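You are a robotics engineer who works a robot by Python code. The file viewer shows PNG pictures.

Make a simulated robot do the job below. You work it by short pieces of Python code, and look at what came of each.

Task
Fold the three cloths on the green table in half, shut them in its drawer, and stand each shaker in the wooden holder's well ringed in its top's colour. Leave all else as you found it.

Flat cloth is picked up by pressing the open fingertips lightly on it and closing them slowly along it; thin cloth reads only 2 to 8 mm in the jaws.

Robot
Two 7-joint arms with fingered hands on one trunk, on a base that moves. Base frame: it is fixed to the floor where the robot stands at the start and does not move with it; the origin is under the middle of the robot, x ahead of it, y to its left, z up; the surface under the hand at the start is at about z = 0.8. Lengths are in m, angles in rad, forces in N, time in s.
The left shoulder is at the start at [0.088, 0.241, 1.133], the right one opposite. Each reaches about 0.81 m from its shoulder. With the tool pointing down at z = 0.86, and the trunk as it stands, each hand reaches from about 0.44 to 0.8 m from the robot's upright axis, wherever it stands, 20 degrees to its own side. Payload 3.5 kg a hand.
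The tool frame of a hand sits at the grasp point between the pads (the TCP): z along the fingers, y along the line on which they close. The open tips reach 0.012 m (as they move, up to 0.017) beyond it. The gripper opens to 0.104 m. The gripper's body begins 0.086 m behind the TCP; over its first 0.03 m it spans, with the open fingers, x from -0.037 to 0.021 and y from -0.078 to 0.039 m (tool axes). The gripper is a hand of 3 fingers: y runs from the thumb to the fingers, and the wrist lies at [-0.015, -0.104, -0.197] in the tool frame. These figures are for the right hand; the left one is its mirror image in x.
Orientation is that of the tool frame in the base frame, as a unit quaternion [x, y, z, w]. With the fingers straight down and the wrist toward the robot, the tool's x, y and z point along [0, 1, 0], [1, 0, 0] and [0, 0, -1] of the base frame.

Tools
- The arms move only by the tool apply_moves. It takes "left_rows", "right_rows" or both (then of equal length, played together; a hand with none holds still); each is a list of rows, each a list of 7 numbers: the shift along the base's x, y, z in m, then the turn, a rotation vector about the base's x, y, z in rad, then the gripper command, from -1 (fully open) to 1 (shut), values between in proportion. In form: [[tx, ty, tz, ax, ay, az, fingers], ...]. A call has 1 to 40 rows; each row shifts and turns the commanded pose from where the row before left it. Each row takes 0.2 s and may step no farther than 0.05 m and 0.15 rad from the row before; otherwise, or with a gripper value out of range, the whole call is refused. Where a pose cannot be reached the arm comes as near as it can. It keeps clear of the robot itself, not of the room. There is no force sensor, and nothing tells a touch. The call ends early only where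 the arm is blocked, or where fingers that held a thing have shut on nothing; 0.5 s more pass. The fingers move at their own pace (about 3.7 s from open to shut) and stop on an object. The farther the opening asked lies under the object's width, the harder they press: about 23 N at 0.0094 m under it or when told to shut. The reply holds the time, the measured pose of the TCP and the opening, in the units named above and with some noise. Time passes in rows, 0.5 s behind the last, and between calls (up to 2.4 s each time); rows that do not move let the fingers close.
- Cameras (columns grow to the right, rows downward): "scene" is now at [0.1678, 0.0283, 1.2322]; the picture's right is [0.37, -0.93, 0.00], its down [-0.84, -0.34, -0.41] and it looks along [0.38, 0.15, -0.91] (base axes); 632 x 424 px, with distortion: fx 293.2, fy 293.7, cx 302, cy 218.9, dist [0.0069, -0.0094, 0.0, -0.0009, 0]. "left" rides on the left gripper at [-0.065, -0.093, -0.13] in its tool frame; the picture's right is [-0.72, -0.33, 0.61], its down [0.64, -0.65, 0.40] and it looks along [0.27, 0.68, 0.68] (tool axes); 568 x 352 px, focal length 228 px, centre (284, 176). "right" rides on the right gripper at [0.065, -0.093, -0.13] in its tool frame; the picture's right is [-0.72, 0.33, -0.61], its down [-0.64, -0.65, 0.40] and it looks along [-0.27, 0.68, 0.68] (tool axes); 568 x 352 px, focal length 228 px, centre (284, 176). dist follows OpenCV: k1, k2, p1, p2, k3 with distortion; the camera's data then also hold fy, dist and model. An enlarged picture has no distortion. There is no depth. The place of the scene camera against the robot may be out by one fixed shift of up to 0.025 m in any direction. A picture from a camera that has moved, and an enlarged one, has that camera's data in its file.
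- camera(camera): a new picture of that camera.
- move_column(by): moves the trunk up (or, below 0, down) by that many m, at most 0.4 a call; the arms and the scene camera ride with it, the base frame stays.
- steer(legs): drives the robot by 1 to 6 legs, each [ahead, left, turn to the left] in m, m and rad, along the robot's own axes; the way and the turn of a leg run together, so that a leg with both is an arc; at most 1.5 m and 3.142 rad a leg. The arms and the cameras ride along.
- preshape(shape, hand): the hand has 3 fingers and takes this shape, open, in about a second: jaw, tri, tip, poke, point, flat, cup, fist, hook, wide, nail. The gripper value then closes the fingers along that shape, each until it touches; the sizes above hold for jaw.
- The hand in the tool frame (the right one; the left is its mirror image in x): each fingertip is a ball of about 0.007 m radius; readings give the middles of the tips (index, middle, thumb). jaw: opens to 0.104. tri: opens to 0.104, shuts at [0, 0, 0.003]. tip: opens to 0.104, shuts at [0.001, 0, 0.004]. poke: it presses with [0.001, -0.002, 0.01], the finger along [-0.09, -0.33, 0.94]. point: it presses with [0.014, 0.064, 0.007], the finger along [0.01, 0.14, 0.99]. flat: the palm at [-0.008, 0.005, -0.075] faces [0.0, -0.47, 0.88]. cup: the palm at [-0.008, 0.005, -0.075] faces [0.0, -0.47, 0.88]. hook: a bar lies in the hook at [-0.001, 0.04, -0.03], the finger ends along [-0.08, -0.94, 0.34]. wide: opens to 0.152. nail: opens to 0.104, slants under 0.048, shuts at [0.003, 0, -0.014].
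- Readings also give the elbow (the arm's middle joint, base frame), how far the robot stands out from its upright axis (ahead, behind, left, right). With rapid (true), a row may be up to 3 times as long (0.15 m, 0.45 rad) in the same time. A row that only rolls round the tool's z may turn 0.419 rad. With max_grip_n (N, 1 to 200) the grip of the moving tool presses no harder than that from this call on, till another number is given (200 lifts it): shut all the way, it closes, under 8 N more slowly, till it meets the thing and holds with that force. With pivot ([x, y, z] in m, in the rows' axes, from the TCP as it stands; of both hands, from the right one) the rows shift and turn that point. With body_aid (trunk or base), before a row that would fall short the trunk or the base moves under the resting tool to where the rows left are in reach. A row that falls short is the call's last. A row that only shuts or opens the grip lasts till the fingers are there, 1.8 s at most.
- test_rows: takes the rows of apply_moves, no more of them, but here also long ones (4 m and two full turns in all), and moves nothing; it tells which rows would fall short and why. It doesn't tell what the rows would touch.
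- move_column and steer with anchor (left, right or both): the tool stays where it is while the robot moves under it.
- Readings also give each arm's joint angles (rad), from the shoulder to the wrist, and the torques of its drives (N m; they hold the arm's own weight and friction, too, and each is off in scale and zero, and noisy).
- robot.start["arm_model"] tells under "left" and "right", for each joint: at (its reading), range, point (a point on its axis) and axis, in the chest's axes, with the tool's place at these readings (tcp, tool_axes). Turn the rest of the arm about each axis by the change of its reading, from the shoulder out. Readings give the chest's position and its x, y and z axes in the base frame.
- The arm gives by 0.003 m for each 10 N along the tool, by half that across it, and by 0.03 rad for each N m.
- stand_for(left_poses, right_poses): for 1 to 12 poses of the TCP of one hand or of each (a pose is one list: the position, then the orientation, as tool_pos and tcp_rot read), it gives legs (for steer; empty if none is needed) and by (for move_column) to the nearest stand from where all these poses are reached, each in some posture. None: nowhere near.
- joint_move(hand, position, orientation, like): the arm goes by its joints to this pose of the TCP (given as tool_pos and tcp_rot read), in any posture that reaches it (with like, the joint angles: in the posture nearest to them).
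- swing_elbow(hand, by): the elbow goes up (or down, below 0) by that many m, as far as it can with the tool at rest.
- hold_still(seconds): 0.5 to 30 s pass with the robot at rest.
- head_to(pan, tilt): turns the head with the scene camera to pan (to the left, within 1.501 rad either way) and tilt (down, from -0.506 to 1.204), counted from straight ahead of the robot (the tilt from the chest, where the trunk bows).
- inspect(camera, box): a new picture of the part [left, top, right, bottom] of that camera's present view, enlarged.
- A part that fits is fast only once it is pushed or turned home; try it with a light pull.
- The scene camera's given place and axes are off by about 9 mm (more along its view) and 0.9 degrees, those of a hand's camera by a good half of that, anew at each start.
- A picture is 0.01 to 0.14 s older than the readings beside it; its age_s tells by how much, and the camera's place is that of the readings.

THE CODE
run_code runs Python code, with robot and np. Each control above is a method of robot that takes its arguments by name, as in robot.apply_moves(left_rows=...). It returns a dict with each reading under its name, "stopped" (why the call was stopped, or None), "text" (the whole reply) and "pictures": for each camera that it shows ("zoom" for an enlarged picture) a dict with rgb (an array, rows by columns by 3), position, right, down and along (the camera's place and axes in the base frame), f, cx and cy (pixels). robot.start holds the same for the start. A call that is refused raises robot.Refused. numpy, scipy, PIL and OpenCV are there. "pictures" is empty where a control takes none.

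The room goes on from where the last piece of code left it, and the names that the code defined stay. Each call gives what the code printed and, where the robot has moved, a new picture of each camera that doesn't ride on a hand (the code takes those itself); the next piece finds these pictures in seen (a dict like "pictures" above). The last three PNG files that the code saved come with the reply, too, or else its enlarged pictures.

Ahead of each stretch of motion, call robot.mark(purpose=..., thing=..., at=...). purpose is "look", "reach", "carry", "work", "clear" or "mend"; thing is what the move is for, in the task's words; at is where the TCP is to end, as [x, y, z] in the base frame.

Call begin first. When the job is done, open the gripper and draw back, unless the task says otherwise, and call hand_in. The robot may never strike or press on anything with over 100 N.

Request:
begin()

```text
The code runs in /workdir/runs/start0.
time_s: 0.0
left_tool_pos: [0.4111, 0.3908, 0.9241]
left_tcp_rot: [0.708, 0.706, 0.0, -0.001]
left_opening: 0.1036
left_shape: jaw
left_fingertips: [[-0.0063, 0.0583, 0.0035], [0.0107, 0.0593, 0.0044], [-0.0004, -0.0593, 0.0021]]
left_joint angles: [-0.016, 1.026, 0.483, 2.36, 1.018, -1.531, 0.452]
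left_joint torques: [5.65, 9.46, 7.36, 1.6, -0.25, 0.68, 0.0]
left_elbow: [0.083, 0.506, 0.986]
right_tool_pos: [0.4703, -0.0471, 0.8836]
right_tcp_rot: [0.707, 0.707, 0.0, 0.0]
right_opening: 0.1036
right_shape: jaw
right_fingertips: [[0.0065, 0.0584, 0.0029], [-0.0109, 0.0589, 0.0034], [-0.0002, -0.0587, 0.0017]]
right_joint angles: [1.405, 0.424, -1.4, 2.119, 0.644, -1.759, 1.518]
right_joint torques: [10.55, 0.02, 5.43, 1.47, -0.76, 0.12, 0.05]
right_elbow: [0.358, -0.339, 1.038]
trunk travel left (down, up): [-0.231, 0.523]
robot x, y, heading: [-0.0021, -0.0012, 0.002]
stands out: [0.55, 0.24, 0.58, 0.4]
chest position: [0.0682, 0.0, 1.137]
chest axes: [[0.9819, 0.0, -0.1893], [0.0, 1.0, 0.0], [0.1893, 0.0, 0.9819]]
head pan, tilt: [0.384, 1.145]
at 0 s; pictures: scene
```

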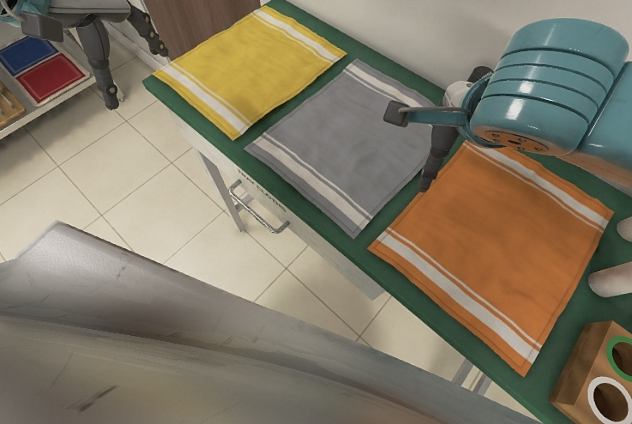

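```python
import numpy as np, cv2
from PIL import Image
s=robot.start
for k,v in s.items():
    if k not in('pictures',): print(k, v if k!='text' else '')
for k,p in s['pictures'].items():
    print(k,{a:(b if a!='rgb' else b.shape) for a,b in p.items()})
print([m for m in dir(robot) if not m.startswith('_')])
def save(p,name,scale=2):
    im=Image.fromarray(p['rgb'])
    if scale!=1: im=im.resize((int(im.width*scale),int(im.height*scale)),Image.LANCZOS)
    im.save(name)
l=robot.camera(camera='left'); r=robot.camera(camera='right')
print(l['text'])
save(l['pictures']['left'],'l.png'); save(r['pictures']['right'],'r.png'); save(s['pictures']['scene'],'s.png')
```

```text
stopped None
text 
time_s 0.0
left_tool_pos [0.4111, 0.3908, 0.9241]
left_tcp_rot [0.708, 0.706, 0.0, -0.001]
left_opening 0.1036
left_shape jaw
left_fingertips [[-0.0063, 0.0583, 0.0035], [0.0107, 0.0593, 0.0044], [-0.0004, -0.0593, 0.0021]]
left_joint angles [-0.016, 1.026, 0.483, 2.36, 1.018, -1.531, 0.452]
left_joint torques [5.65, 9.46, 7.36, 1.6, -0.25, 0.68, 0.0]
left_elbow [0.083, 0.506, 0.986]
right_tool_pos [0.4703, -0.0471, 0.8836]
right_tcp_rot [0.707, 0.707, 0.0, 0.0]
right_opening 0.1036
right_shape jaw
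right_fingertips [[0.0065, 0.0584, 0.0029], [-0.0109, 0.0589, 0.0034], [-0.0002, -0.0587, 0.0017]]
right_joint angles [1.405, 0.424, -1.4, 2.119, 0.644, -1.759, 1.518]
right_joint torques [10.55, 0.02, 5.43, 1.47, -0.76, 0.12, 0.05]
right_elbow [0.358, -0.339, 1.038]
trunk travel left (down, up) [-0.231, 0.523]
robot x, y, heading [-0.0021, -0.0012, 0.002]
stands out [0.55, 0.24, 0.58, 0.4]
chest position [0.0682, 0.0, 1.137]
chest axes [[0.9819, 0.0, -0.1893], [0.0, 1.0, 0.0], [0.1893, 0.0, 0.9819]]
head pan, tilt [0.384, 1.145]
arm_model {'left': {'at': [-0.01518, 1.02678, 0.48415, 2.35986, 1.01683, -1.5303, 0.45117], 'range': [[-1.15192, 2.96706], [-0.40143, 2.56563], [-2.56563, 2.56563], [0.03491, 2.51327], [-2.86234, 2.86234], [-2.00713, 2.00713], [-3.00197, 3.00197]], 'point': [[0.02, 0.1735, 0.0], [0.02, 0.2405, 0.0], [0.0193, 0.3179, -0.0468], [0.0432, 0.5055, -0.145], [0.1177, 0.4888, -0.0908], [0.2375, 0.4059, 0.0301], [0.2783, 0.4059, -0.0069]], 'axis': [[0.0, -1.0, 0.0], [0.9999, 0.0, -0.0152], [0.0079, -0.8557, 0.5175], [0.4539, -0.458, -0.7643], [-0.6333, 0.4375, -0.6383], [-0.2943, -0.899, -0.3242], [-0.7408, 0.0003, 0.6717]], 'slides': [False, False, False, False, False, False, False], 'tcp': [0.3771, 0.3908, -0.1441], 'tool_axes': [[0.0016, 1.0, 0.0013], [0.9823, -0.0018, 0.1874], [0.1874, 0.001, -0.9823]]}, 'right': {'at': [1.40569, 0.42324, -1.40045, 2.119, 0.6442, -1.75947, 1.51774], 'range': [[-1.15192, 2.96706], [-0.40143, 2.56563], [-2.56563, 2.56563], [0.03491, 2.51327], [-2.86234, 2.86234], [-2.00713, 2.00713], [-3.00197, 3.00197]], 'point': [[0.02, -0.1735, 0.0], [0.02, -0.2405, 0.0], [0.1014, -0.2777, -0.0136], [0.3035, -0.3386, -0.0423], [0.3227, -0.2478, -0.0299], [0.303, -0.0621, 0.0012], [0.3438, -0.0621, -0.0357]], 'axis': [[0.0, -1.0, 0.0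], [-0.1644, 0.0, -0.9864], [0.8993, -0.4108, -0.1499], [0.0933, -0.1546, 0.9836], [-0.1042, 0.9809, 0.1641], [0.6693, -0.0529, 0.7411], [0.7421, -0.0002, -0.6702]], 'slides': [False, False, False, False, False, False, False], 'tcp': [0.4429, -0.0471, -0.1727], 'tool_axes': [[0.0001, 1.0, -0.0002], [0.9819, 0.0, 0.1893], [0.1893, -0.0002, -0.9819]]}}
scene {'position': array([0.1678, 0.0283, 1.2322]), 'right': array([ 0.3748, -0.9271,  0.    ]), 'down': array([-0.8446, -0.3415, -0.4124]), 'along': array([ 0.3823,  0.1546, -0.911 ]), 'f': 293.2, 'cx': 302.0, 'cy': 218.9, 'fy': 293.7, 'dist': array([ 0.0069, -0.0094,  0.    , -0.0009,  0.    ]), 'model': 'radial', 'age_s': 0.018, 'rgb': (424, 632, 3)}
right {'position': array([0.3769, 0.0181, 1.0135]), 'right': array([ 0.3271, -0.7197,  0.6124]), 'down': array([-0.6532, -0.6405, -0.404 ]), 'along': array([ 0.683 , -0.2677, -0.6796]), 'f': 227.6, 'cx': 284.0, 'cy': 176.0, 'age_s': 0.043, 'rgb': (352, 568, 3)}
left {'position': array([0.319 , 0.3251, 1.0542]), 'right': array([-0.3292, -0.7174, -0.6139]), 'down': array([-0.6532,  0.6425, -0.4007]), 'along': array([ 0.682 ,  0.2691, -0.6801]), 'f': 227.6, 'cx': 284.0, 'cy': 176.0, 'age_s': 0.019, 'rgb': (352, 568, 3)}
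['Refused', 'start']
taken
at 0 s; pictures: l.png, r.png, s.png
```

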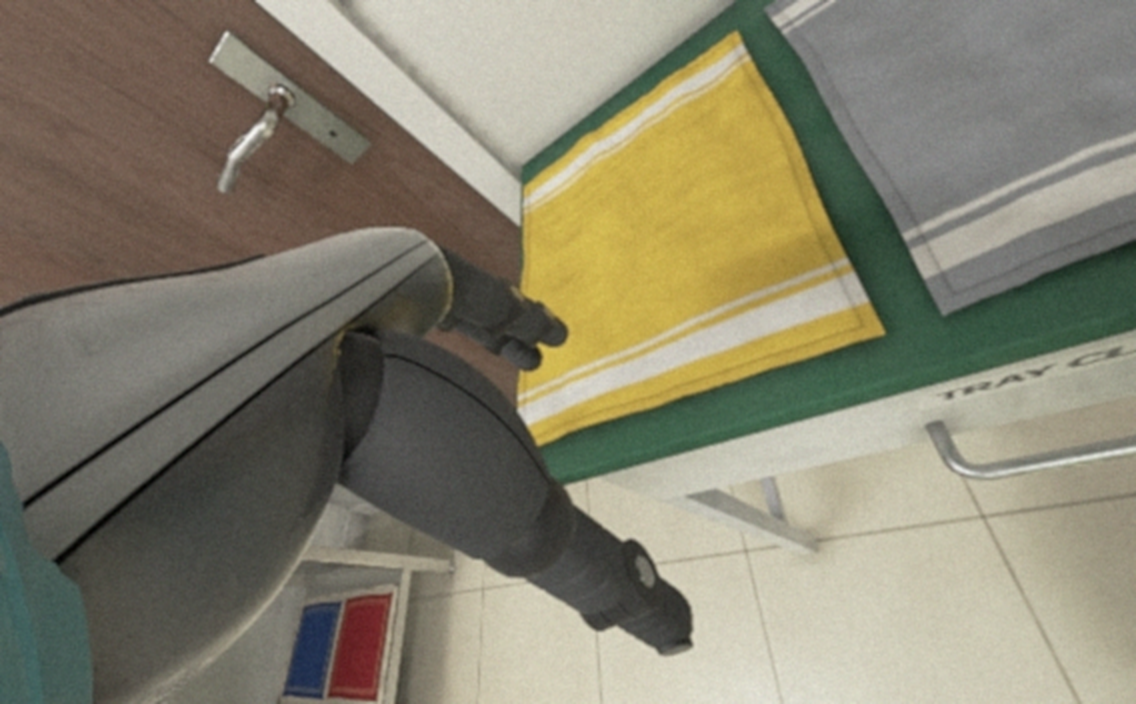

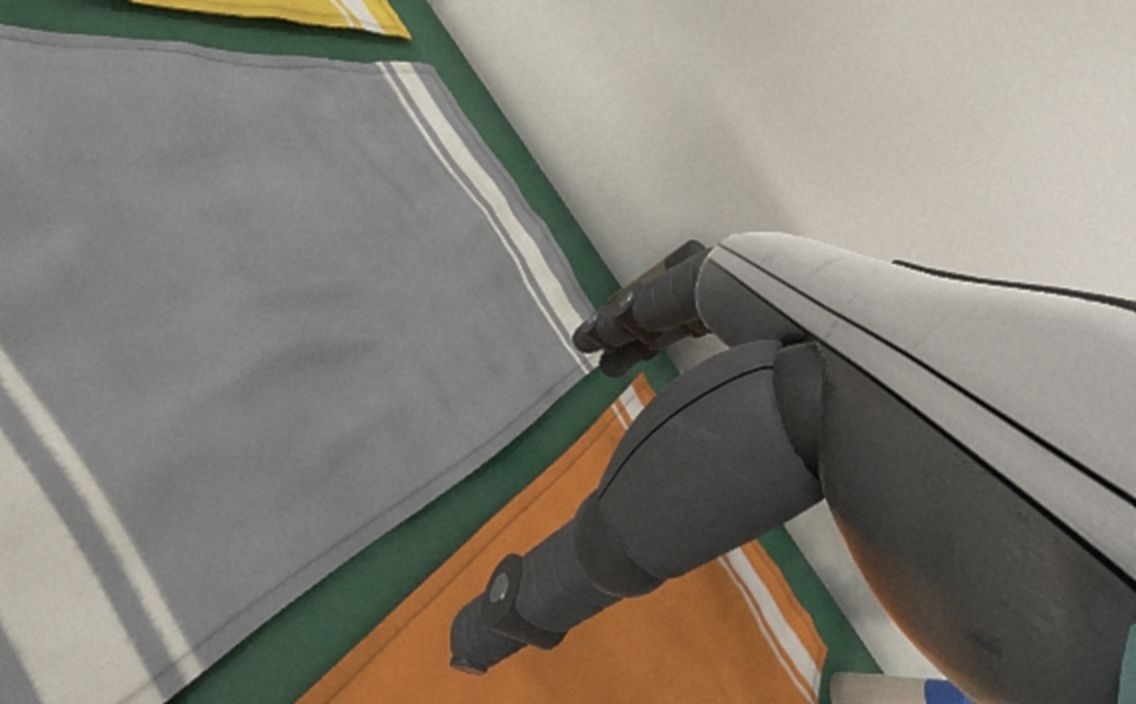

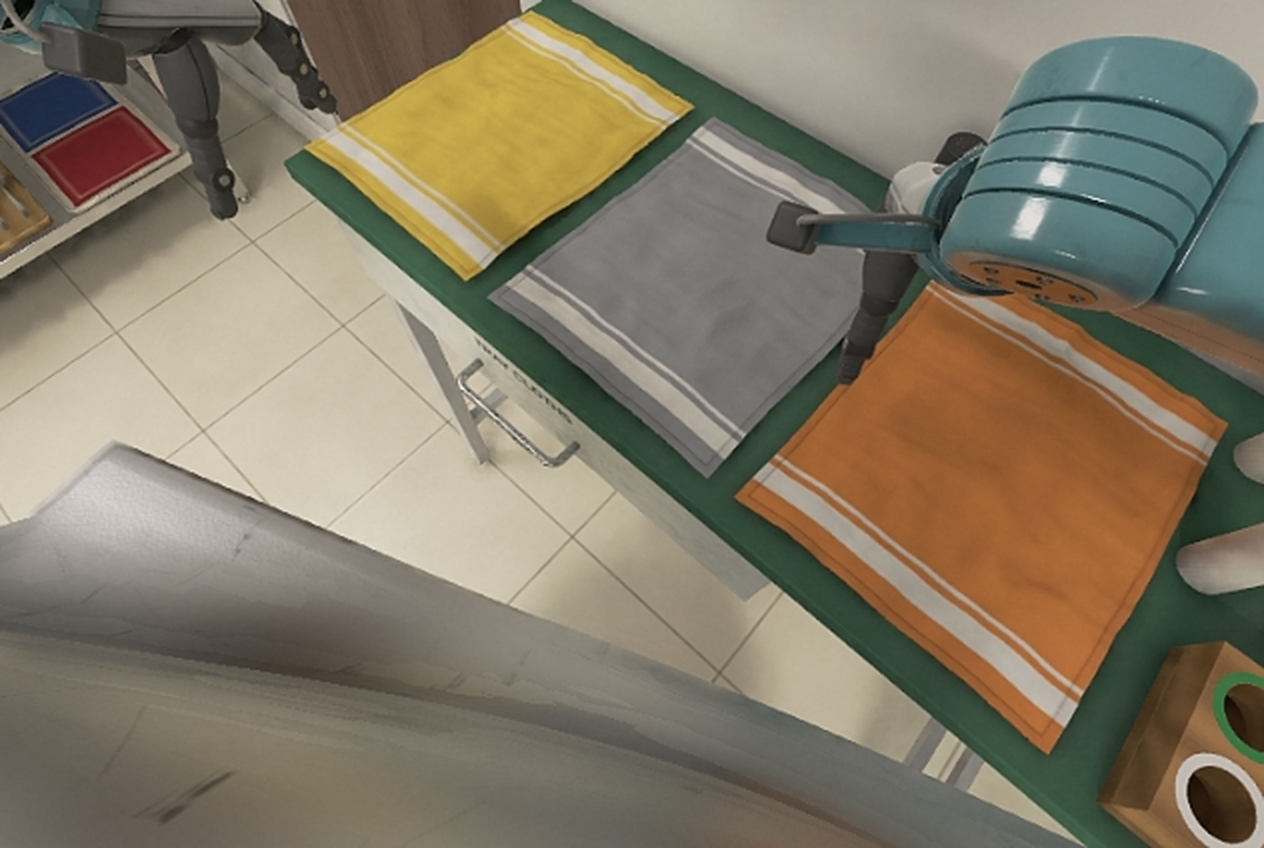

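```python
from scipy.spatial.transform import Rotation as Rot
def ray(p,u,v):
    f=p['f']; fy=p.get('fy',f)
    if p.get('dist') is not None and np.any(p.get('dist')):
        K=np.array([[f,0,p['cx']],[0,fy,p['cy']],[0,0,1.]])
        x,y=cv2.undistortPoints(np.array([[[u,v]]],float),K,np.array(p['dist'],float))[0,0]
    else:
        x=(u-p['cx'])/f; y=(v-p['cy'])/fy
    d=x*np.array(p['right'])+y*np.array(p['down'])+np.array(p['along'])
    return np.array(p['position'],float), d/np.linalg.norm(d)
def onz(p,u,v,z):
    o,d=ray(p,u,v); return o+d*(z-o[2])/d[2]
def onplane(p,u,v,n,c):
    o,d=ray(p,u,v); n=np.array(n,float); return o+d*(c-o@n)/(d@n)
def proj(p,X):
    X=np.atleast_2d(X)-np.array(p['position'])
    x=X@np.array(p['right']);y=X@np.array(p['down']);z=X@np.array(p['along'])
    x=x/z;y=y/z
    if p.get('dist') is not None:
        k1,k2,p1,p2,k3=p['dist']; r2=x*x+y*y; g=1+k1*r2+k2*r2*r2+k3*r2**3
        x,y=x*g+2*p1*x*y+p2*(r2+2*x*x), y*g+p1*(r2+2*y*y)+2*p2*x*y
    return np.c_[x*p['f']+p['cx'],y*p.get('fy',p['f'])+p['cy']]
def tri(obs):
    A=np.zeros((3,3));b=np.zeros(3);R=[]
    for p,u,v in obs:
        o,d=ray(p,u,v);M=np.eye(3)-np.outer(d,d);A+=M;b+=M@o;R.append((o,M))
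    X=np.linalg.solve(A,b)
    return X,[round(float(np.linalg.norm(M@(X-o))),4) for o,M in R]
np.set_printoptions(precision=4,suppress=True,linewidth=150)
S0=s['pictures']['scene'];L0=l['pictures']['left'];R0=r['pictures']['right']
print('yellow near right',tri([(S0,467/2,281/2),(L0,886/2,335/2)]))
print('grey near left',tri([(S0,487/2,297/2),(L0,944/2,316/2)]))
print('yellow far right',tri([(S0,694/2,106/2),(L0,738/2,31/2),(R0,411/2,39/2)]))
print('yellow far right LR',tri([(L0,738/2,31/2),(R0,411/2,39/2)]))
print('grey far left',tri([(S0,714/2,118/2),(R0,433/2,65/2)]))
print('orange far left',tri([(S0,932/2,281/2),(R0,641/2,373/2)]))
for n,(u,v) in dict(yNL=(305,148),yNR=(467,281),yFR=(694,106),yFL=(528,11),gNL=(487,297),gNR=(708,478),gFL=(714,118),oNL=(735,497),oNR=(1048,753),oFR=(1228,425),oFL=(932,281),tab=(285,162),tab2=(1085,847)).items():
    print(n,onz(S0,u/2,v/2,0.8))
robot.mark(purpose='look',thing='wooden holder and shakers',at=[0.47,-0.047,0.884])
h=robot.head_to(pan=-0.75,tilt=0.85)
print(h['text'])
```

```text
yellow near right (array([0.4294, 0.2674, 0.8173]), [0.0068, 0.0068])
grey near left (array([0.422 , 0.2449, 0.8146]), [0.007, 0.007])
yellow far right (array([0.7121, 0.1528, 0.8177]), [0.0095, 0.0045, 0.0055])
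yellow far right LR (array([0.7055, 0.1537, 0.8162]), [0.0003, 0.0003])
grey far left (array([0.7146, 0.1319, 0.8141]), [0.0061, 0.0061])
orange far left (array([ 0.5874, -0.1089,  0.828 ]), [0.0052, 0.0052])
yNL [0.5387 0.5131 0.8   ]
yNR [0.4484 0.2775 0.8   ]
yFR [0.7518 0.1588 0.8   ]
yFL [0.8368 0.3971 0.8   ]
gNL [0.4391 0.2524 0.8   ]
gNR [0.3477 0.013  0.8   ]
gFL [0.7419 0.133  0.8   ]
oNL [ 0.3406 -0.0112  0.8   ]
oNR [ 0.249  -0.2515  0.8   ]
oFR [ 0.5524 -0.3703  0.8   ]
oFL [ 0.6089 -0.119   0.8   ]
tab [0.5139 0.5206 0.8   ]
tab2 [ 0.2038 -0.2782  0.8   ]
time_s: 1.8
left_tool_pos: [0.4111, 0.3908, 0.9241]
left_tcp_rot: [0.708, 0.706, 0.0, -0.001]
left_opening: 0.1036
left_shape: jaw
left_fingertips: [[-0.0063, 0.0583, 0.0035], [0.0107, 0.0593, 0.0044], [-0.0004, -0.0593, 0.0021]]
left_joint angles: [-0.016, 1.026, 0.483, 2.36, 1.018, -1.531, 0.452]
left_joint torques: [5.74, 9.62, 7.26, 1.58, -0.24, 0.72, 0.0]
left_elbow: [0.083, 0.506, 0.986]
right_tool_pos: [0.4703, -0.0471, 0.8836]
right_tcp_rot: [0.707, 0.707, 0.0, 0.0]
right_opening: 0.1036
right_shape: jaw
right_fingertips: [[0.0065, 0.0584, 0.0029], [-0.0109, 0.0589, 0.0034], [-0.0002, -0.0587, 0.0017]]
right_joint angles: [1.405, 0.424, -1.4, 2.119, 0.644, -1.759, 1.518]
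right_joint torques: [10.45, -0.1, 5.61, 1.43, -0.78, 0.08, 0.07]
right_elbow: [0.358, -0.339, 1.038]
trunk travel left (down, up): [-0.231, 0.523]
robot x, y, heading: [-0.0021, -0.0012, 0.002]
stands out: [0.55, 0.24, 0.58, 0.4]
chest position: [0.0682, 0.0, 1.137]
chest axes: [[0.9819, 0.0, -0.1893], [0.0, 1.0, 0.0], [0.1893, 0.0, 0.9819]]
head pan, tilt: [-0.75, 0.852]
at 2 s; pictures: scene
```

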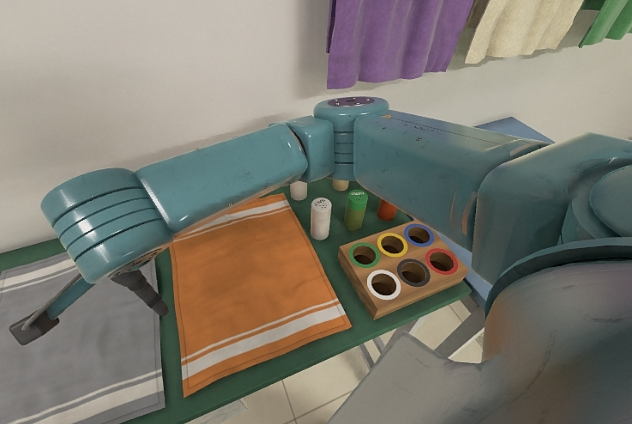

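```python
S1=seen['scene']
print({a:(b if a!='rgb' else b.shape) for a,b in S1.items()})
z=robot.inspect(camera='scene',box=[270,160,490,330]); Z1=z['pictures']['zoom']; save(Z1,'z1.png',1)
print({a:(b if a!='rgb' else b.shape) for a,b in Z1.items()})
save(S1,'s.png')
```

```text
{'position': array([ 0.1731, -0.0702,  1.2586]), 'right': array([-0.6825, -0.7309,  0.    ]), 'down': array([-0.5498,  0.5135, -0.6588]), 'along': array([ 0.4815, -0.4496, -0.7523]), 'f': 293.2, 'cx': 302.0, 'cy': 218.9, 'fy': 293.7, 'dist': array([ 0.0069, -0.0094,  0.    , -0.0009,  0.    ]), 'model': 'radial', 'age_s': 0.037, 'rgb': (424, 632, 3)}
{'position': array([ 0.1731, -0.0702,  1.2586]), 'right': array([-0.6825, -0.7309,  0.    ]), 'down': array([-0.5498,  0.5135, -0.6588]), 'along': array([ 0.4815, -0.4496, -0.7523]), 'f': 727.8, 'cx': 122.1, 'cy': 145.8, 'age_s': 0.037, 'rgb': (421, 632, 3)}
at 2 s; pictures: z1.png, s.png
```

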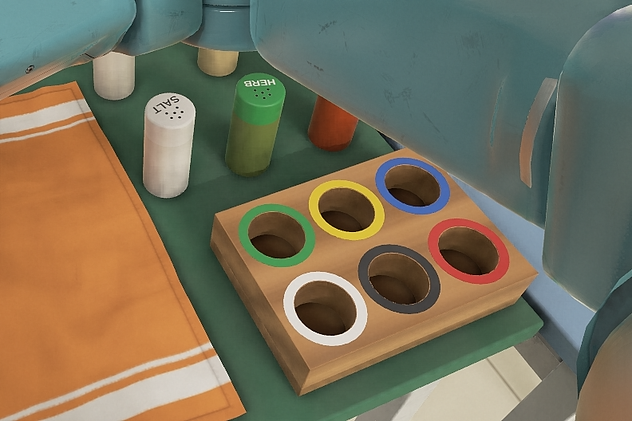

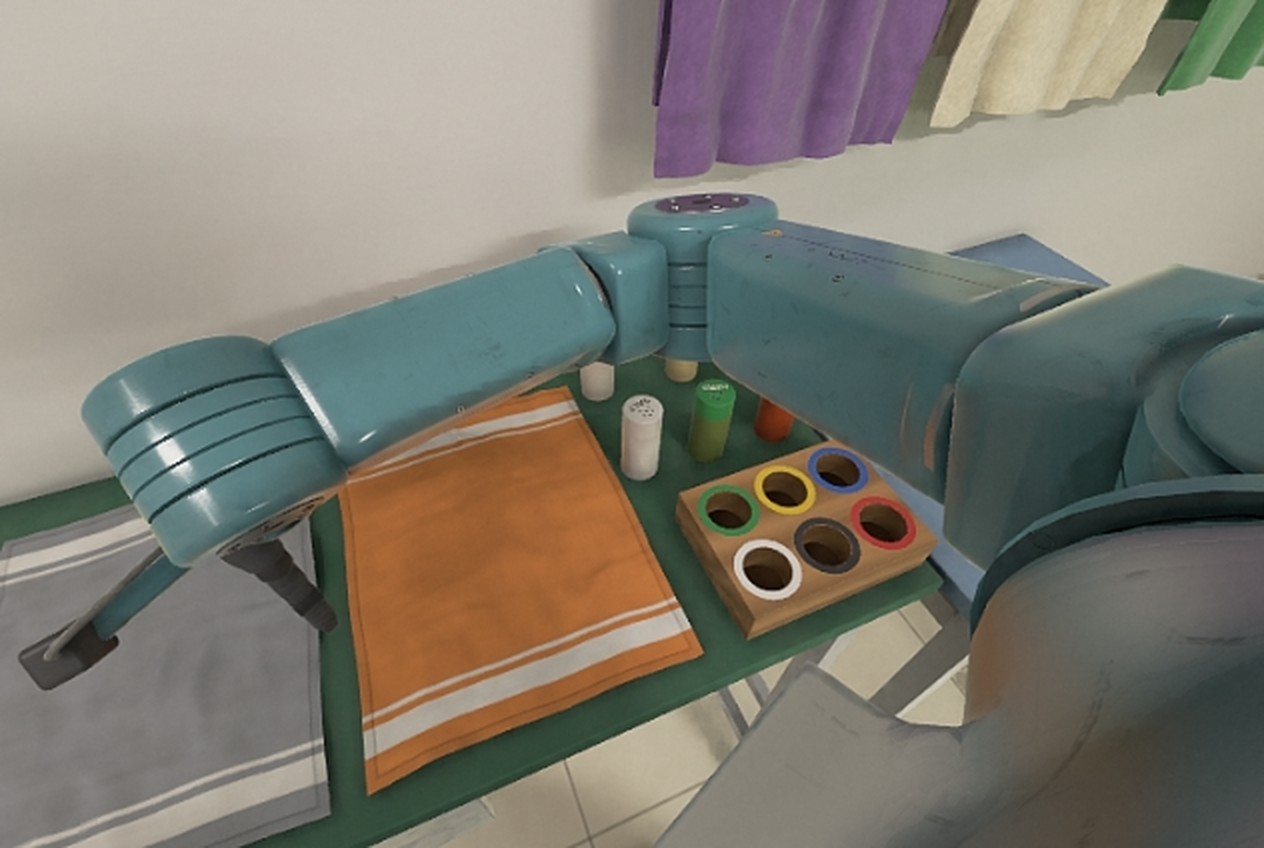

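```python
robot.mark(purpose='look',thing='floor beside the green table',at=[0.47,-0.047,0.884])
h=robot.head_to(pan=1.35,tilt=0.8)
S2=h['pictures']['scene']; save(S2,'s.png')
print({a:(b if a!='rgb' else b.shape) for a,b in S2.items()})
```

```text
Traceback (most recent call last):
  File "code4", line 4, in <module>
    S2=h['pictures']['scene']; save(S2,'s.png')
       ~~~~~~~~~~~~~^^^^^^^^^
KeyError: 'scene'
at 4 s; pictures: scene
```

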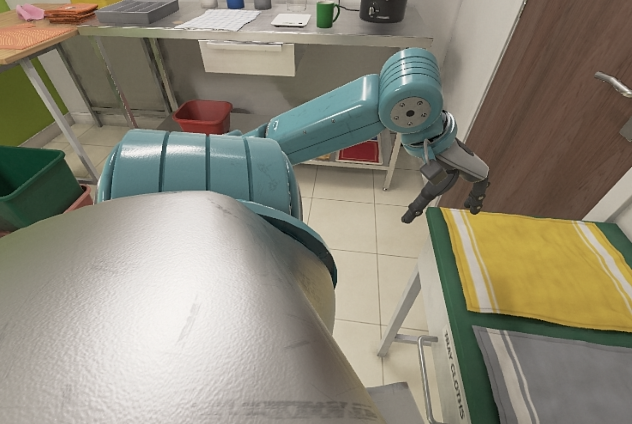

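```python
S2=seen['scene']; save(S2,'s.png')
print({a:(b if a!='rgb' else b.shape) for a,b in S2.items()})
print('bench leg',onz(S2,386,190,0),'table leg',onz(S2,381,355,0),onz(S0,484/2,463/2,0))
print('green bin top', onz(S2,85,190,0.4),onz(S2,62,147,0.4),onz(S2,85,190,0.6),onz(S2,62,147,0.6))
print('red bin',onz(S2,230,104,0.3), 'left table leg',onz(S2,97,182,0))
z=robot.inspect(camera='scene',box=[360,190,632,424]); Z2=z['pictures']['zoom']; save(Z2,'z2.png',2)
z=robot.inspect(camera='scene',box=[0,100,200,260]); Z3=z['pictures']['zoom']; save(Z3,'z3.png',1)
```

```text
{'position': array([0.1215, 0.1045, 1.2641]), 'right': array([ 0.9753, -0.221 ,  0.    ]), 'down': array([-0.1583, -0.6987, -0.6977]), 'along': array([ 0.1542,  0.6804, -0.7164]), 'f': 293.2, 'cx': 302.0, 'cy': 218.9, 'fy': 293.7, 'dist': array([ 0.0069, -0.0094,  0.    , -0.0009,  0.    ]), 'model': 'radial', 'age_s': 0.027, 'rgb': (424, 632, 3)}
bench leg [0.9982 1.4429 0.    ] table leg [0.5395 0.466  0.    ] [0.5253 0.4655 0.    ]
green bin top [-0.612   1.3209  0.4   ] [-0.834   1.7376  0.4   ] [-0.4422  1.0394  0.6   ] [-0.6128  1.3596  0.6   ]
red bin [0.0717 2.2929 0.3   ] left table leg [-0.8952  1.9577  0.    ]
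at 4 s; pictures: s.png, z2.png, z3.png
```

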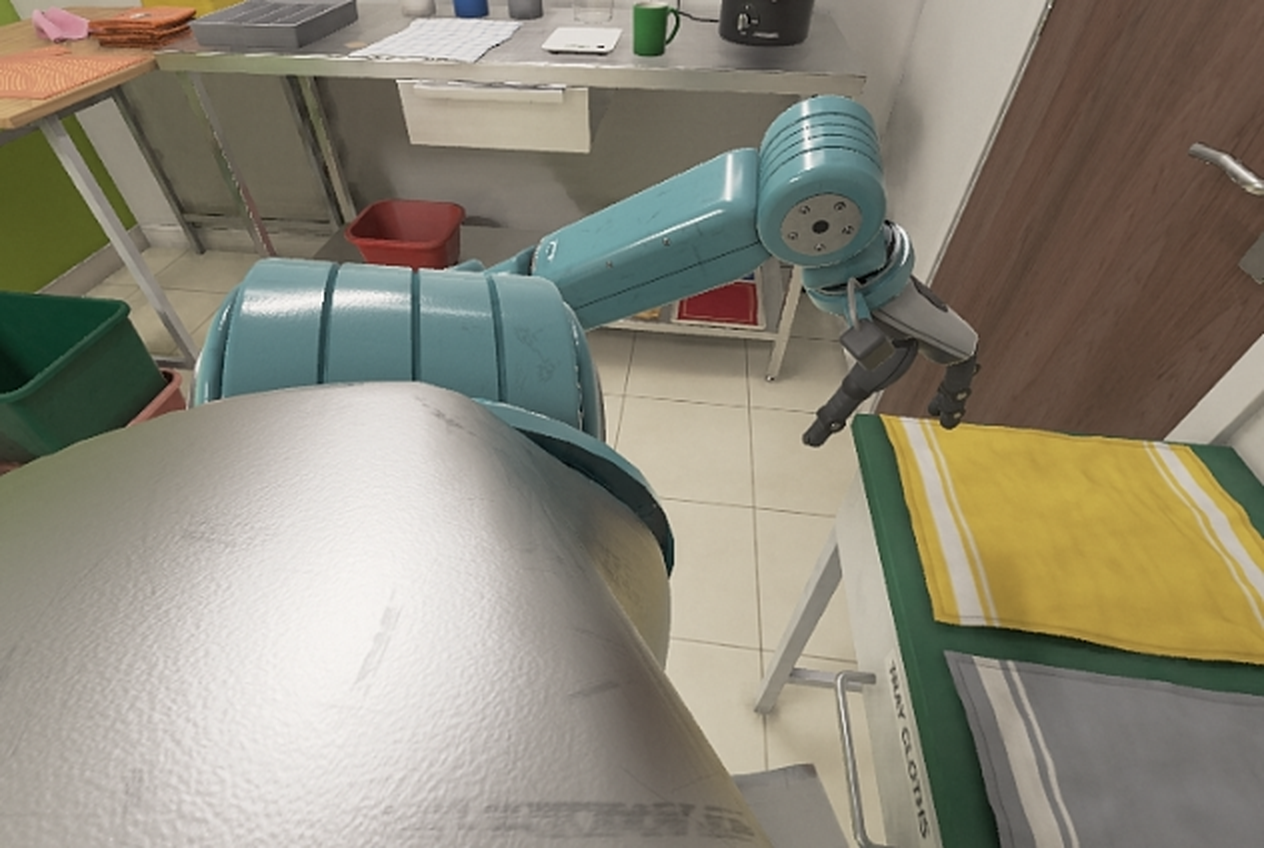

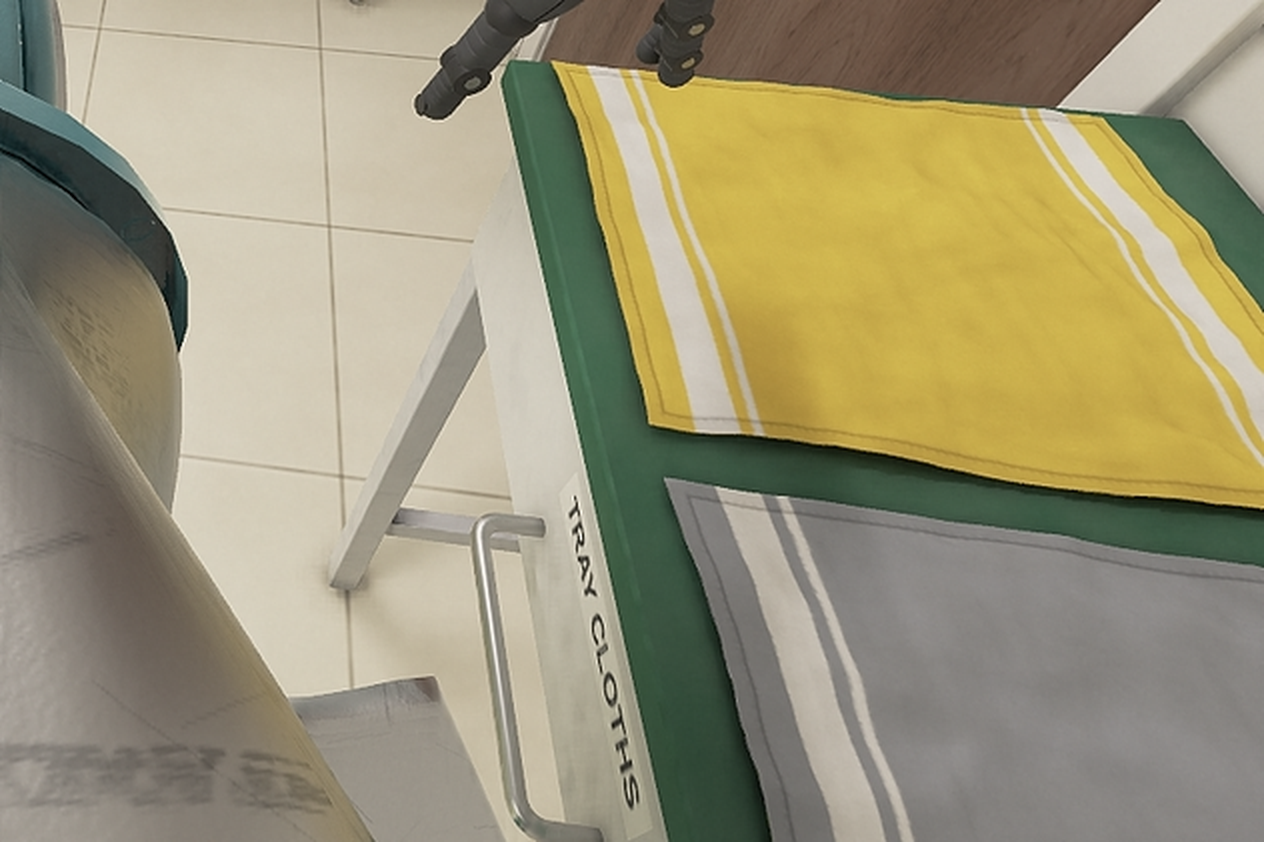

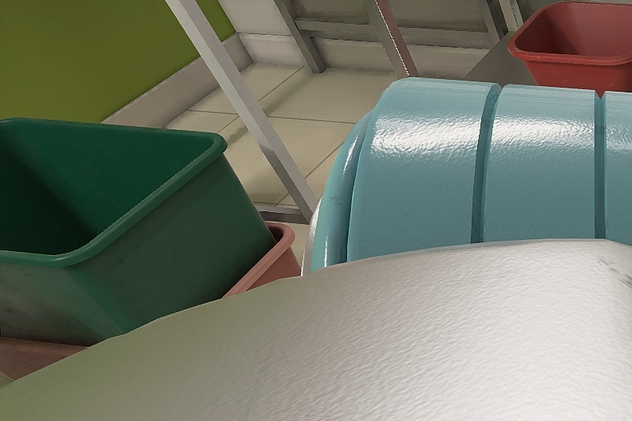

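```python
from PIL import ImageDraw
PICS=dict(S0=S0,S1=S1,S2=S2,L0=L0,R0=R0)
def mosaic(obs,name,r=10,sc=8,cols=8):
    tiles=[]
    for (pn,nm,u,v) in obs:
        im=PICS[pn]['rgb']
        M=np.array([[sc,0,(r-u)*sc],[0,sc,(r-v)*sc]],float)
        t=cv2.warpAffine(im,M,(2*r*sc,2*r*sc),flags=cv2.INTER_CUBIC)
        t=Image.fromarray(t);d=ImageDraw.Draw(t);c=r*sc
        d.line([c-12,c,c-3,c],fill='red');d.line([c+3,c,c+12,c],fill='red');d.line([c,c-12,c,c-3],fill='red');d.line([c,c+3,c,c+12],fill='red')
        d.text((2,2),f'{pn} {nm}',fill='magenta');tiles.append(t)
    W=2*r*sc;rows=(len(tiles)+cols-1)//cols
    out=Image.new('RGB',(W*cols,W*rows))
    for i,t in enumerate(tiles): out.paste(t,((i%cols)*W,(i//cols)*W))
    out.save(name)
raw=dict(S0=dict(yNL=(305,148),yNR=(467,281),yFR=(694,106),yFL=(528,11),gNL=(487,297),gNR=(708,478),gFL=(714,118),oNL=(735,497),oNR=(1048,753),oFR=(1228,425),oFL=(932,281),Lth=(225,208),Rth=(847,374),Lix=(326,103)),
S1=dict(oNL=(367,796),oNR=(704,655),oFR=(566,387),gNR=(329,812),Rth=(326,620)),
S2=dict(yNL=(883,416),yNR=(935,622),gNL=(944,651),yFL=(1186,444),tFL=(1232,447),Lth=(813,437),Lix=(949,419)),
L0=dict(yNR=(886,335),yFR=(738,31),gNL=(944,316),yNL=(537,446),gFL=(765,10),tFL=(523,166),Lth=(675,635),Lix=(555,332),Lmi=(530,357)),
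R0=dict(yFR=(411,39),gFL=(433,65),oFL=(641,373),oFR=(827,647),Rth=(468,653),Rix=(586,339),Rmi=(612,363)))
obs=[(pn,n,u/2-0.25,v/2-0.25) for pn,d in raw.items() for n,(u,v) in d.items()]
mosaic(obs,'m.png')
def tips(rd,hand):
    R=Rot.from_quat(rd[hand+'_tcp_rot']); return np.array(rd[hand+'_tool_pos'])+R.apply(rd[hand+'_fingertips'])
for pn in PICS:
    print(pn,proj(PICS[pn],tips(s,'left')).ravel()*2,proj(PICS[pn],tips(s,'right')).ravel()*2)
```

```text
S0 [323.0175 116.8402 305.6582 111.4192 220.1157 220.0868] [864.8869 258.7933 887.5481 265.5314 840.2814 385.5482]
S1 [  384.7198   555.4215   793.7612   329.6809  5555.7166 -3463.4447] [252.4549 529.2053 275.2308 515.8849 331.9107 633.2349]
S2 [935.796  424.7722 924.4564 411.7289 803.1133 440.6329] [1453.7222 1043.3211 1431.3208 1045.6199 1326.4085 1187.4719]
L0 [546.4167 337.6667 521.635  360.4461 649.8323 609.9708] [1407.3661 -494.6034 1464.7772 -548.4104 2513.5881 -958.7631]
R0 [-4098.4436 -3786.0783 -4926.8105 -4524.1989  3331.5086  1892.6664] [590.9581 334.8311 616.6013 358.5911 490.7422 604.2255]
at 4 s; pictures: m.png
```

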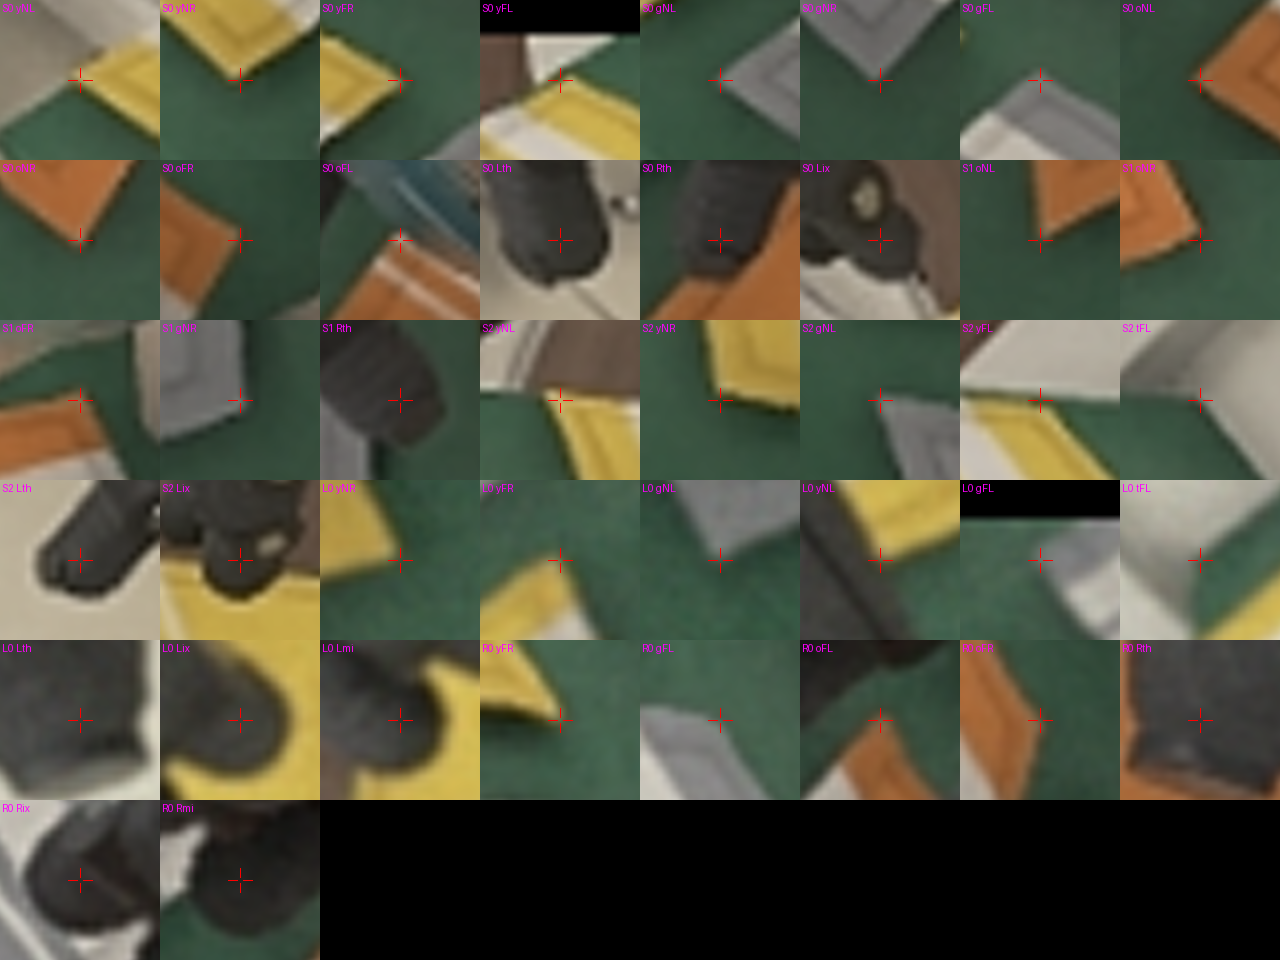

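```python
from scipy.optimize import least_squares
def corr(p,cam,P,heading=0.0):
    # P: dict cam-> 6 vec (rot, trans in camera axes); 'shift' in robot axes
    q=dict(p); A=np.array([p['right'],p['down'],p['along']],float).T
    e=P[cam]; A2=A@Rot.from_rotvec(e[:3]).as_matrix()
    pos=np.array(p['position'])+A@e[3:6]
    if cam=='scene': pos=pos+Rot.from_rotvec([0,0,heading]).apply(P['shift'])
    q['position']=pos;q['right'],q['down'],q['along']=A2.T
    return q
CAM={'S':'scene','L':'left','R':'right'}
HEAD={k:0.0 for k in PICS}
OBS=[o for o in obs if (o[0],o[1]) not in [('S0','oFL'),('L0','Lth'),('R0','Rth'),('S0','Lix'),('S2','Lix'),('L0','yNL')]]
OBS=[(a,b,(u-1.8 if (a,b)==('S2','yNL') else u),(v-0.8 if (a,b)==('S2','yNL') else v)) for a,b,u,v in OBS]
KNOWN={}
for h_,c in (('left','L'),('right','R')):
    t=tips(s,h_);KNOWN[c+'ix'],KNOWN[c+'mi'],KNOWN[c+'th']=t
def BA(OBS,KNOWN,flat,sig_known=2.0,verbose=True):
    names=sorted({o[1] for o in OBS if o[1] not in KNOWN})
    X0=[]
    for n in names:
        oo=[(PICS[a],u,v) for a,b,u,v in OBS if b==n]
        X0.append(onz(*oo[0],0.81) if (len(oo)<2 or flat(n)) else tri(oo)[0])
    x0=np.r_[np.zeros(21),0.81,np.ravel(X0)]
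    def unpack(x):
        P=dict(scene=x[:6],left=x[6:12],right=x[12:18],shift=x[18:21]);return P,x[21],dict(zip(names,x[22:].reshape(-1,3)))
    def res(x):
        P,h,X=unpack(x);r=[]
        C={k:corr(PICS[k],CAM[k[0]],P,HEAD.get(k,0)) for k in {o[0] for o in OBS}}
        for a,b,u,v in OBS:
            Y=KNOWN[b] if b in KNOWN else X[b]
            r+=list((proj(C[a],Y)[0]-[u,v])/(sig_known if b in KNOWN else 0.6))
        for n in names:
            if flat(n): r.append((X[n][2]-h)/0.002)
        r+=list(P['scene']/[.009,.009,.009,.004,.004,.007])+list(P['left']/[.005,.005,.005,.0025,.0025,.004])+list(P['right']/[.005,.005,.005,.0025,.0025,.004])+list(P['shift']/0.011)
        return np.array(r)
    o=least_squares(res,x0,loss='soft_l1',f_scale=2,x_scale=0.01)
    P,h,X=unpack(o.x);cov=np.linalg.inv(o.jac.T@o.jac)
    if verbose:
        print('cost',o.cost,'h',h,'+-',np.sqrt(cov[21,21]))
        for k in P:print(k,P[k])
        rr=o.fun[:2*len(OBS)].reshape(-1,2)
        for ob,e in zip(OBS,rr):
            if np.linalg.norm(e)>2: print('big',ob[:2],e)
    return P,h,X
P,H,X=BA(OBS,KNOWN,lambda n:n[0] in 'ygo')
for n in X:print(n,X[n])
```

```text
cost 15.080640241376042 h 0.8101536714610587 +- 0.0030001974849714307
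scene [ 0.0025 -0.0043 -0.0002  0.0035  0.0039  0.0029]
left [-0.0043 -0.0066 -0.0065 -0.0022 -0.0003  0.0022]
right [ 0.0001  0.0009  0.0067  0.0019 -0.0011  0.0032]
shift [-0.0086  0.0032 -0.0008]
gFL [0.7143 0.1328 0.8112]
gNL [0.4218 0.2483 0.8083]
gNR [0.3337 0.015  0.8097]
oFL [ 0.6187 -0.1227  0.8102]
oFR [ 0.5301 -0.3527  0.8106]
oNL [ 0.3256 -0.0077  0.8105]
oNR [ 0.237  -0.2394  0.8101]
tFL [0.854  0.3751 0.8103]
yFL [0.8092 0.3898 0.8101]
yFR [0.7204 0.1559 0.8114]
yNL [0.5181 0.5031 0.8095]
yNR [0.4294 0.2712 0.81  ]
at 4 s; pictures: none, as the robot has not moved
```

```python
C0,C1,C2=[corr(p,'scene',P) for p in (S0,S1,S2)];CL=corr(L0,'left',P);CR=corr(R0,'right',P)
CZ1=corr(Z1,'scene',P);CZ2=corr(Z2,'scene',P)
a=onz(C0,285/2,160/2,0.807);b=onz(C0,1090/2,847/2,0.807);print(a,b)
d=a-b;print('edge heading',np.arctan2(d[1],d[0])-np.pi/2)
TH=-0.367
def setframe(th):
    global TH,U,V,RT
    TH=th;U=np.array([np.cos(TH),np.sin(TH),0]);V=np.array([-np.sin(TH),np.cos(TH),0]);RT=Rot.from_rotvec([0,0,TH])
setframe(TH)
def T(p): return RT.inv().apply(p)
def B(p): return RT.apply(p)
def ortho(p,z,u0,u1,v0,v1,res=0.001,name=None,grid=0.05):
    us=np.arange(u1,u0,-res);vs=np.arange(v1,v0,-res)
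    UU,VV=np.meshgrid(us,vs,indexing='ij')
    pts=B(np.c_[UU.ravel(),VV.ravel(),np.full(UU.size,z)])
    px=proj(p,pts).reshape(*UU.shape,2).astype(np.float32)
    bad=((pts-p['position'])@p['along']<0.02).reshape(UU.shape);px[bad]=-100
    im=cv2.remap(p['rgb'],px[...,0],px[...,1],cv2.INTER_CUBIC)
    I=Image.fromarray(im)
    if grid:
        d=ImageDraw.Draw(I,'RGBA')
        for u in np.arange(np.ceil(u0/grid)*grid,u1,grid):
            y=(u1-u)/res;d.line([0,y,I.width,y],fill=(0,255,255,70));d.text((2,y),f'{u:.2f}',fill=(255,0,255,255))
        for v in np.arange(np.ceil(v0/grid)*grid,v1,grid):
            x=(v1-v)/res;d.line([x,0,x,I.height],fill=(0,255,255,70));d.text((x,2),f'{v:.2f}',fill=(255,0,255,255))
    if name:I.save(name)
    return I
for n in X:print(n,T(X[n]))
A=ortho(C0,H,0.15,0.75,-0.5,0.75);Bm=ortho(C1,H,0.15,0.75,-0.5,0.75)
o=Image.new('RGB',(A.width,A.height*2));o.paste(A,(0,0));o.paste(Bm,(0,A.height));o.save('o.png')
# handle
print('handle left root',[T(tri([(C0,481/2,364/2),(CL,934/2,426/2),(CZ2,543/2,527/2)])[0])],tri([(C0,481/2,364/2),(CL,934/2,426/2),(CZ2,543/2,527/2)])[1])
print('handle left bend',[T(tri([(C0,462/2,380/2),(CL,962/2,467/2),(CZ2,484/2,527/2)])[0])])
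print('handle right bend',[T(tri([(C0,553/2,462/2),(CZ2,526/2,820/2)])[0])])
```

```text
[0.4986 0.513  0.807 ] [ 0.1953 -0.2705  0.807 ]
edge heading -0.3692813815537417
gFL [0.6191 0.3802 0.8112]
gNL [0.3047 0.3831 0.8083]
gNR [0.3061 0.1338 0.8097]
oFL [0.6215 0.1075 0.8102]
oFR [ 0.6213 -0.139   0.8106]
oNL [0.3066 0.1097 0.8105]
oNR [ 0.3071 -0.1385  0.8101]
tFL [0.6626 0.6565 0.8103]
yFL [0.6154 0.6542 0.8101]
yFR [0.6165 0.404  0.8114]
yNL [0.3031 0.6555 0.8095]
yNR [0.3035 0.4072 0.81  ]
handle left root [array([0.2868, 0.4001, 0.703 ])] [0.0021, 0.0002, 0.0022]
handle left bend [array([0.2585, 0.3972, 0.7039])]
handle right bend [array([0.2574, 0.2639, 0.7078])]
at 4 s; pictures: o.png
```

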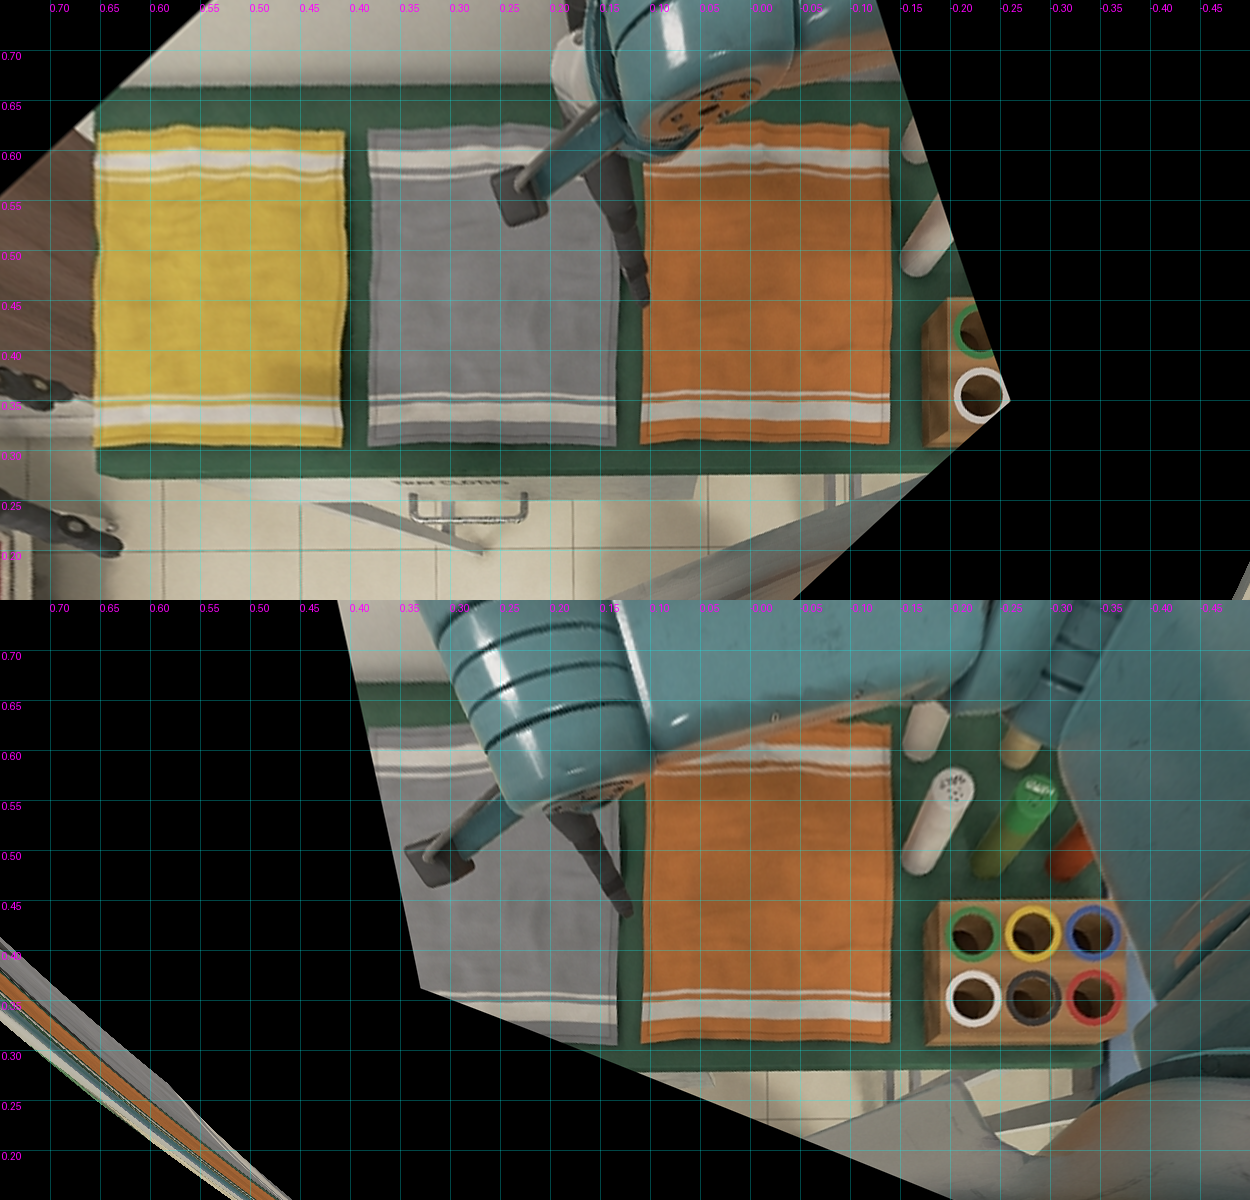

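```python
setframe(-0.363)
for n in X:print(n,T(X[n]))
from scipy.spatial.transform import Slerp
from scipy.interpolate import PchipInterpolator, CubicSpline
R_DOWN=Rot.from_matrix(np.array([[0,1,0],[1,0,0],[0,0,-1.]]).T)
def ori(pitch=0,yaw=0,roll=0,frame=None):
    # pitch>0: fingers point forward; yaw>0: to the left; roll>0: about +u
    F=RT if frame is None else frame
    return F*Rot.from_rotvec([0,0,np.radians(yaw)])*Rot.from_rotvec([np.radians(roll),0,0])*Rot.from_rotvec([0,-np.radians(pitch),0])*R_DOWN
def G(op,full=0.104): return float(np.clip(1-2*op/full,-1,1))
ST={'rd':h}
def pose(hand,rd=None):
    rd=rd or ST['rd']; return np.array(rd[hand+'_tool_pos']),Rot.from_quat(rd[hand+'_tcp_rot'])
def rows_from(p0,R0,seq):
    out=[];p,R=np.array(p0),R0
    for q,Q,g in seq:
        out.append([*(np.array(q)-p),*(Q*R.inv()).as_rotvec(),float(g)]);p,R=np.array(q),Q
    return [[float(x) for x in r] for r in out]
# test in the robot's present frame, as if standing at u=-0.22
I3=Rot.identity()
def tst(seqL,seqR):
    kw={}
    if seqL: kw['left_rows']=rows_from(*pose('left'),seqL)
    if seqR: kw['right_rows']=rows_from(*pose('right'),seqR)
    return robot.test_rows(**kw)
for ub in(-0.22,-0.18):
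  for sep in (0.09,):
    W=[(0.462,0.87,0),(0.462,0.82,0),(0.50,0.97,10),(0.42,0.89,25),(0.33,0.83,40),(0.27,0.85,40)]
    sl=[([u-ub,sep,z],ori(p,frame=I3),0) for u,z,p in W];sr=[([u-ub,-sep,z],ori(p,frame=I3),0) for u,z,p in W]
    print(ub,sep,tst(sl,sr)['text'])
```

```text
gFL [0.6206 0.3778 0.8112]
gNL [0.3062 0.3819 0.8083]
gNR [0.3067 0.1325 0.8097]
oFL [0.6219 0.105  0.8102]
oFR [ 0.6208 -0.1415  0.8106]
oNL [0.3071 0.1084 0.8105]
oNR [ 0.3066 -0.1397  0.8101]
tFL [0.6652 0.6539 0.8103]
yFL [0.618  0.6518 0.8101]
yFR [0.6181 0.4015 0.8114]
yNL [0.3057 0.6542 0.8095]
yNR [0.3051 0.406  0.81  ]
-0.22 0.09 every row is in reach
left fingertips at the last pose, as now bent (base frame): [[0.536, 0.084, 0.885], [0.538, 0.101, 0.885], [0.446, 0.09, 0.811]]
right fingertips at the last pose, as now bent (base frame): [[0.536, -0.084, 0.885], [0.538, -0.101, 0.885], [0.446, -0.09, 0.811]]
-0.18 0.09 every row is in reach
left fingertips at the last pose, as now bent (base frame): [[0.496, 0.084, 0.885], [0.498, 0.101, 0.885], [0.406, 0.09, 0.811]]
right fingertips at the last pose, as now bent (base frame): [[0.496, -0.084, 0.885], [0.498, -0.101, 0.885], [0.406, -0.09, 0.811]]
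at 4 s; pictures: scene
```

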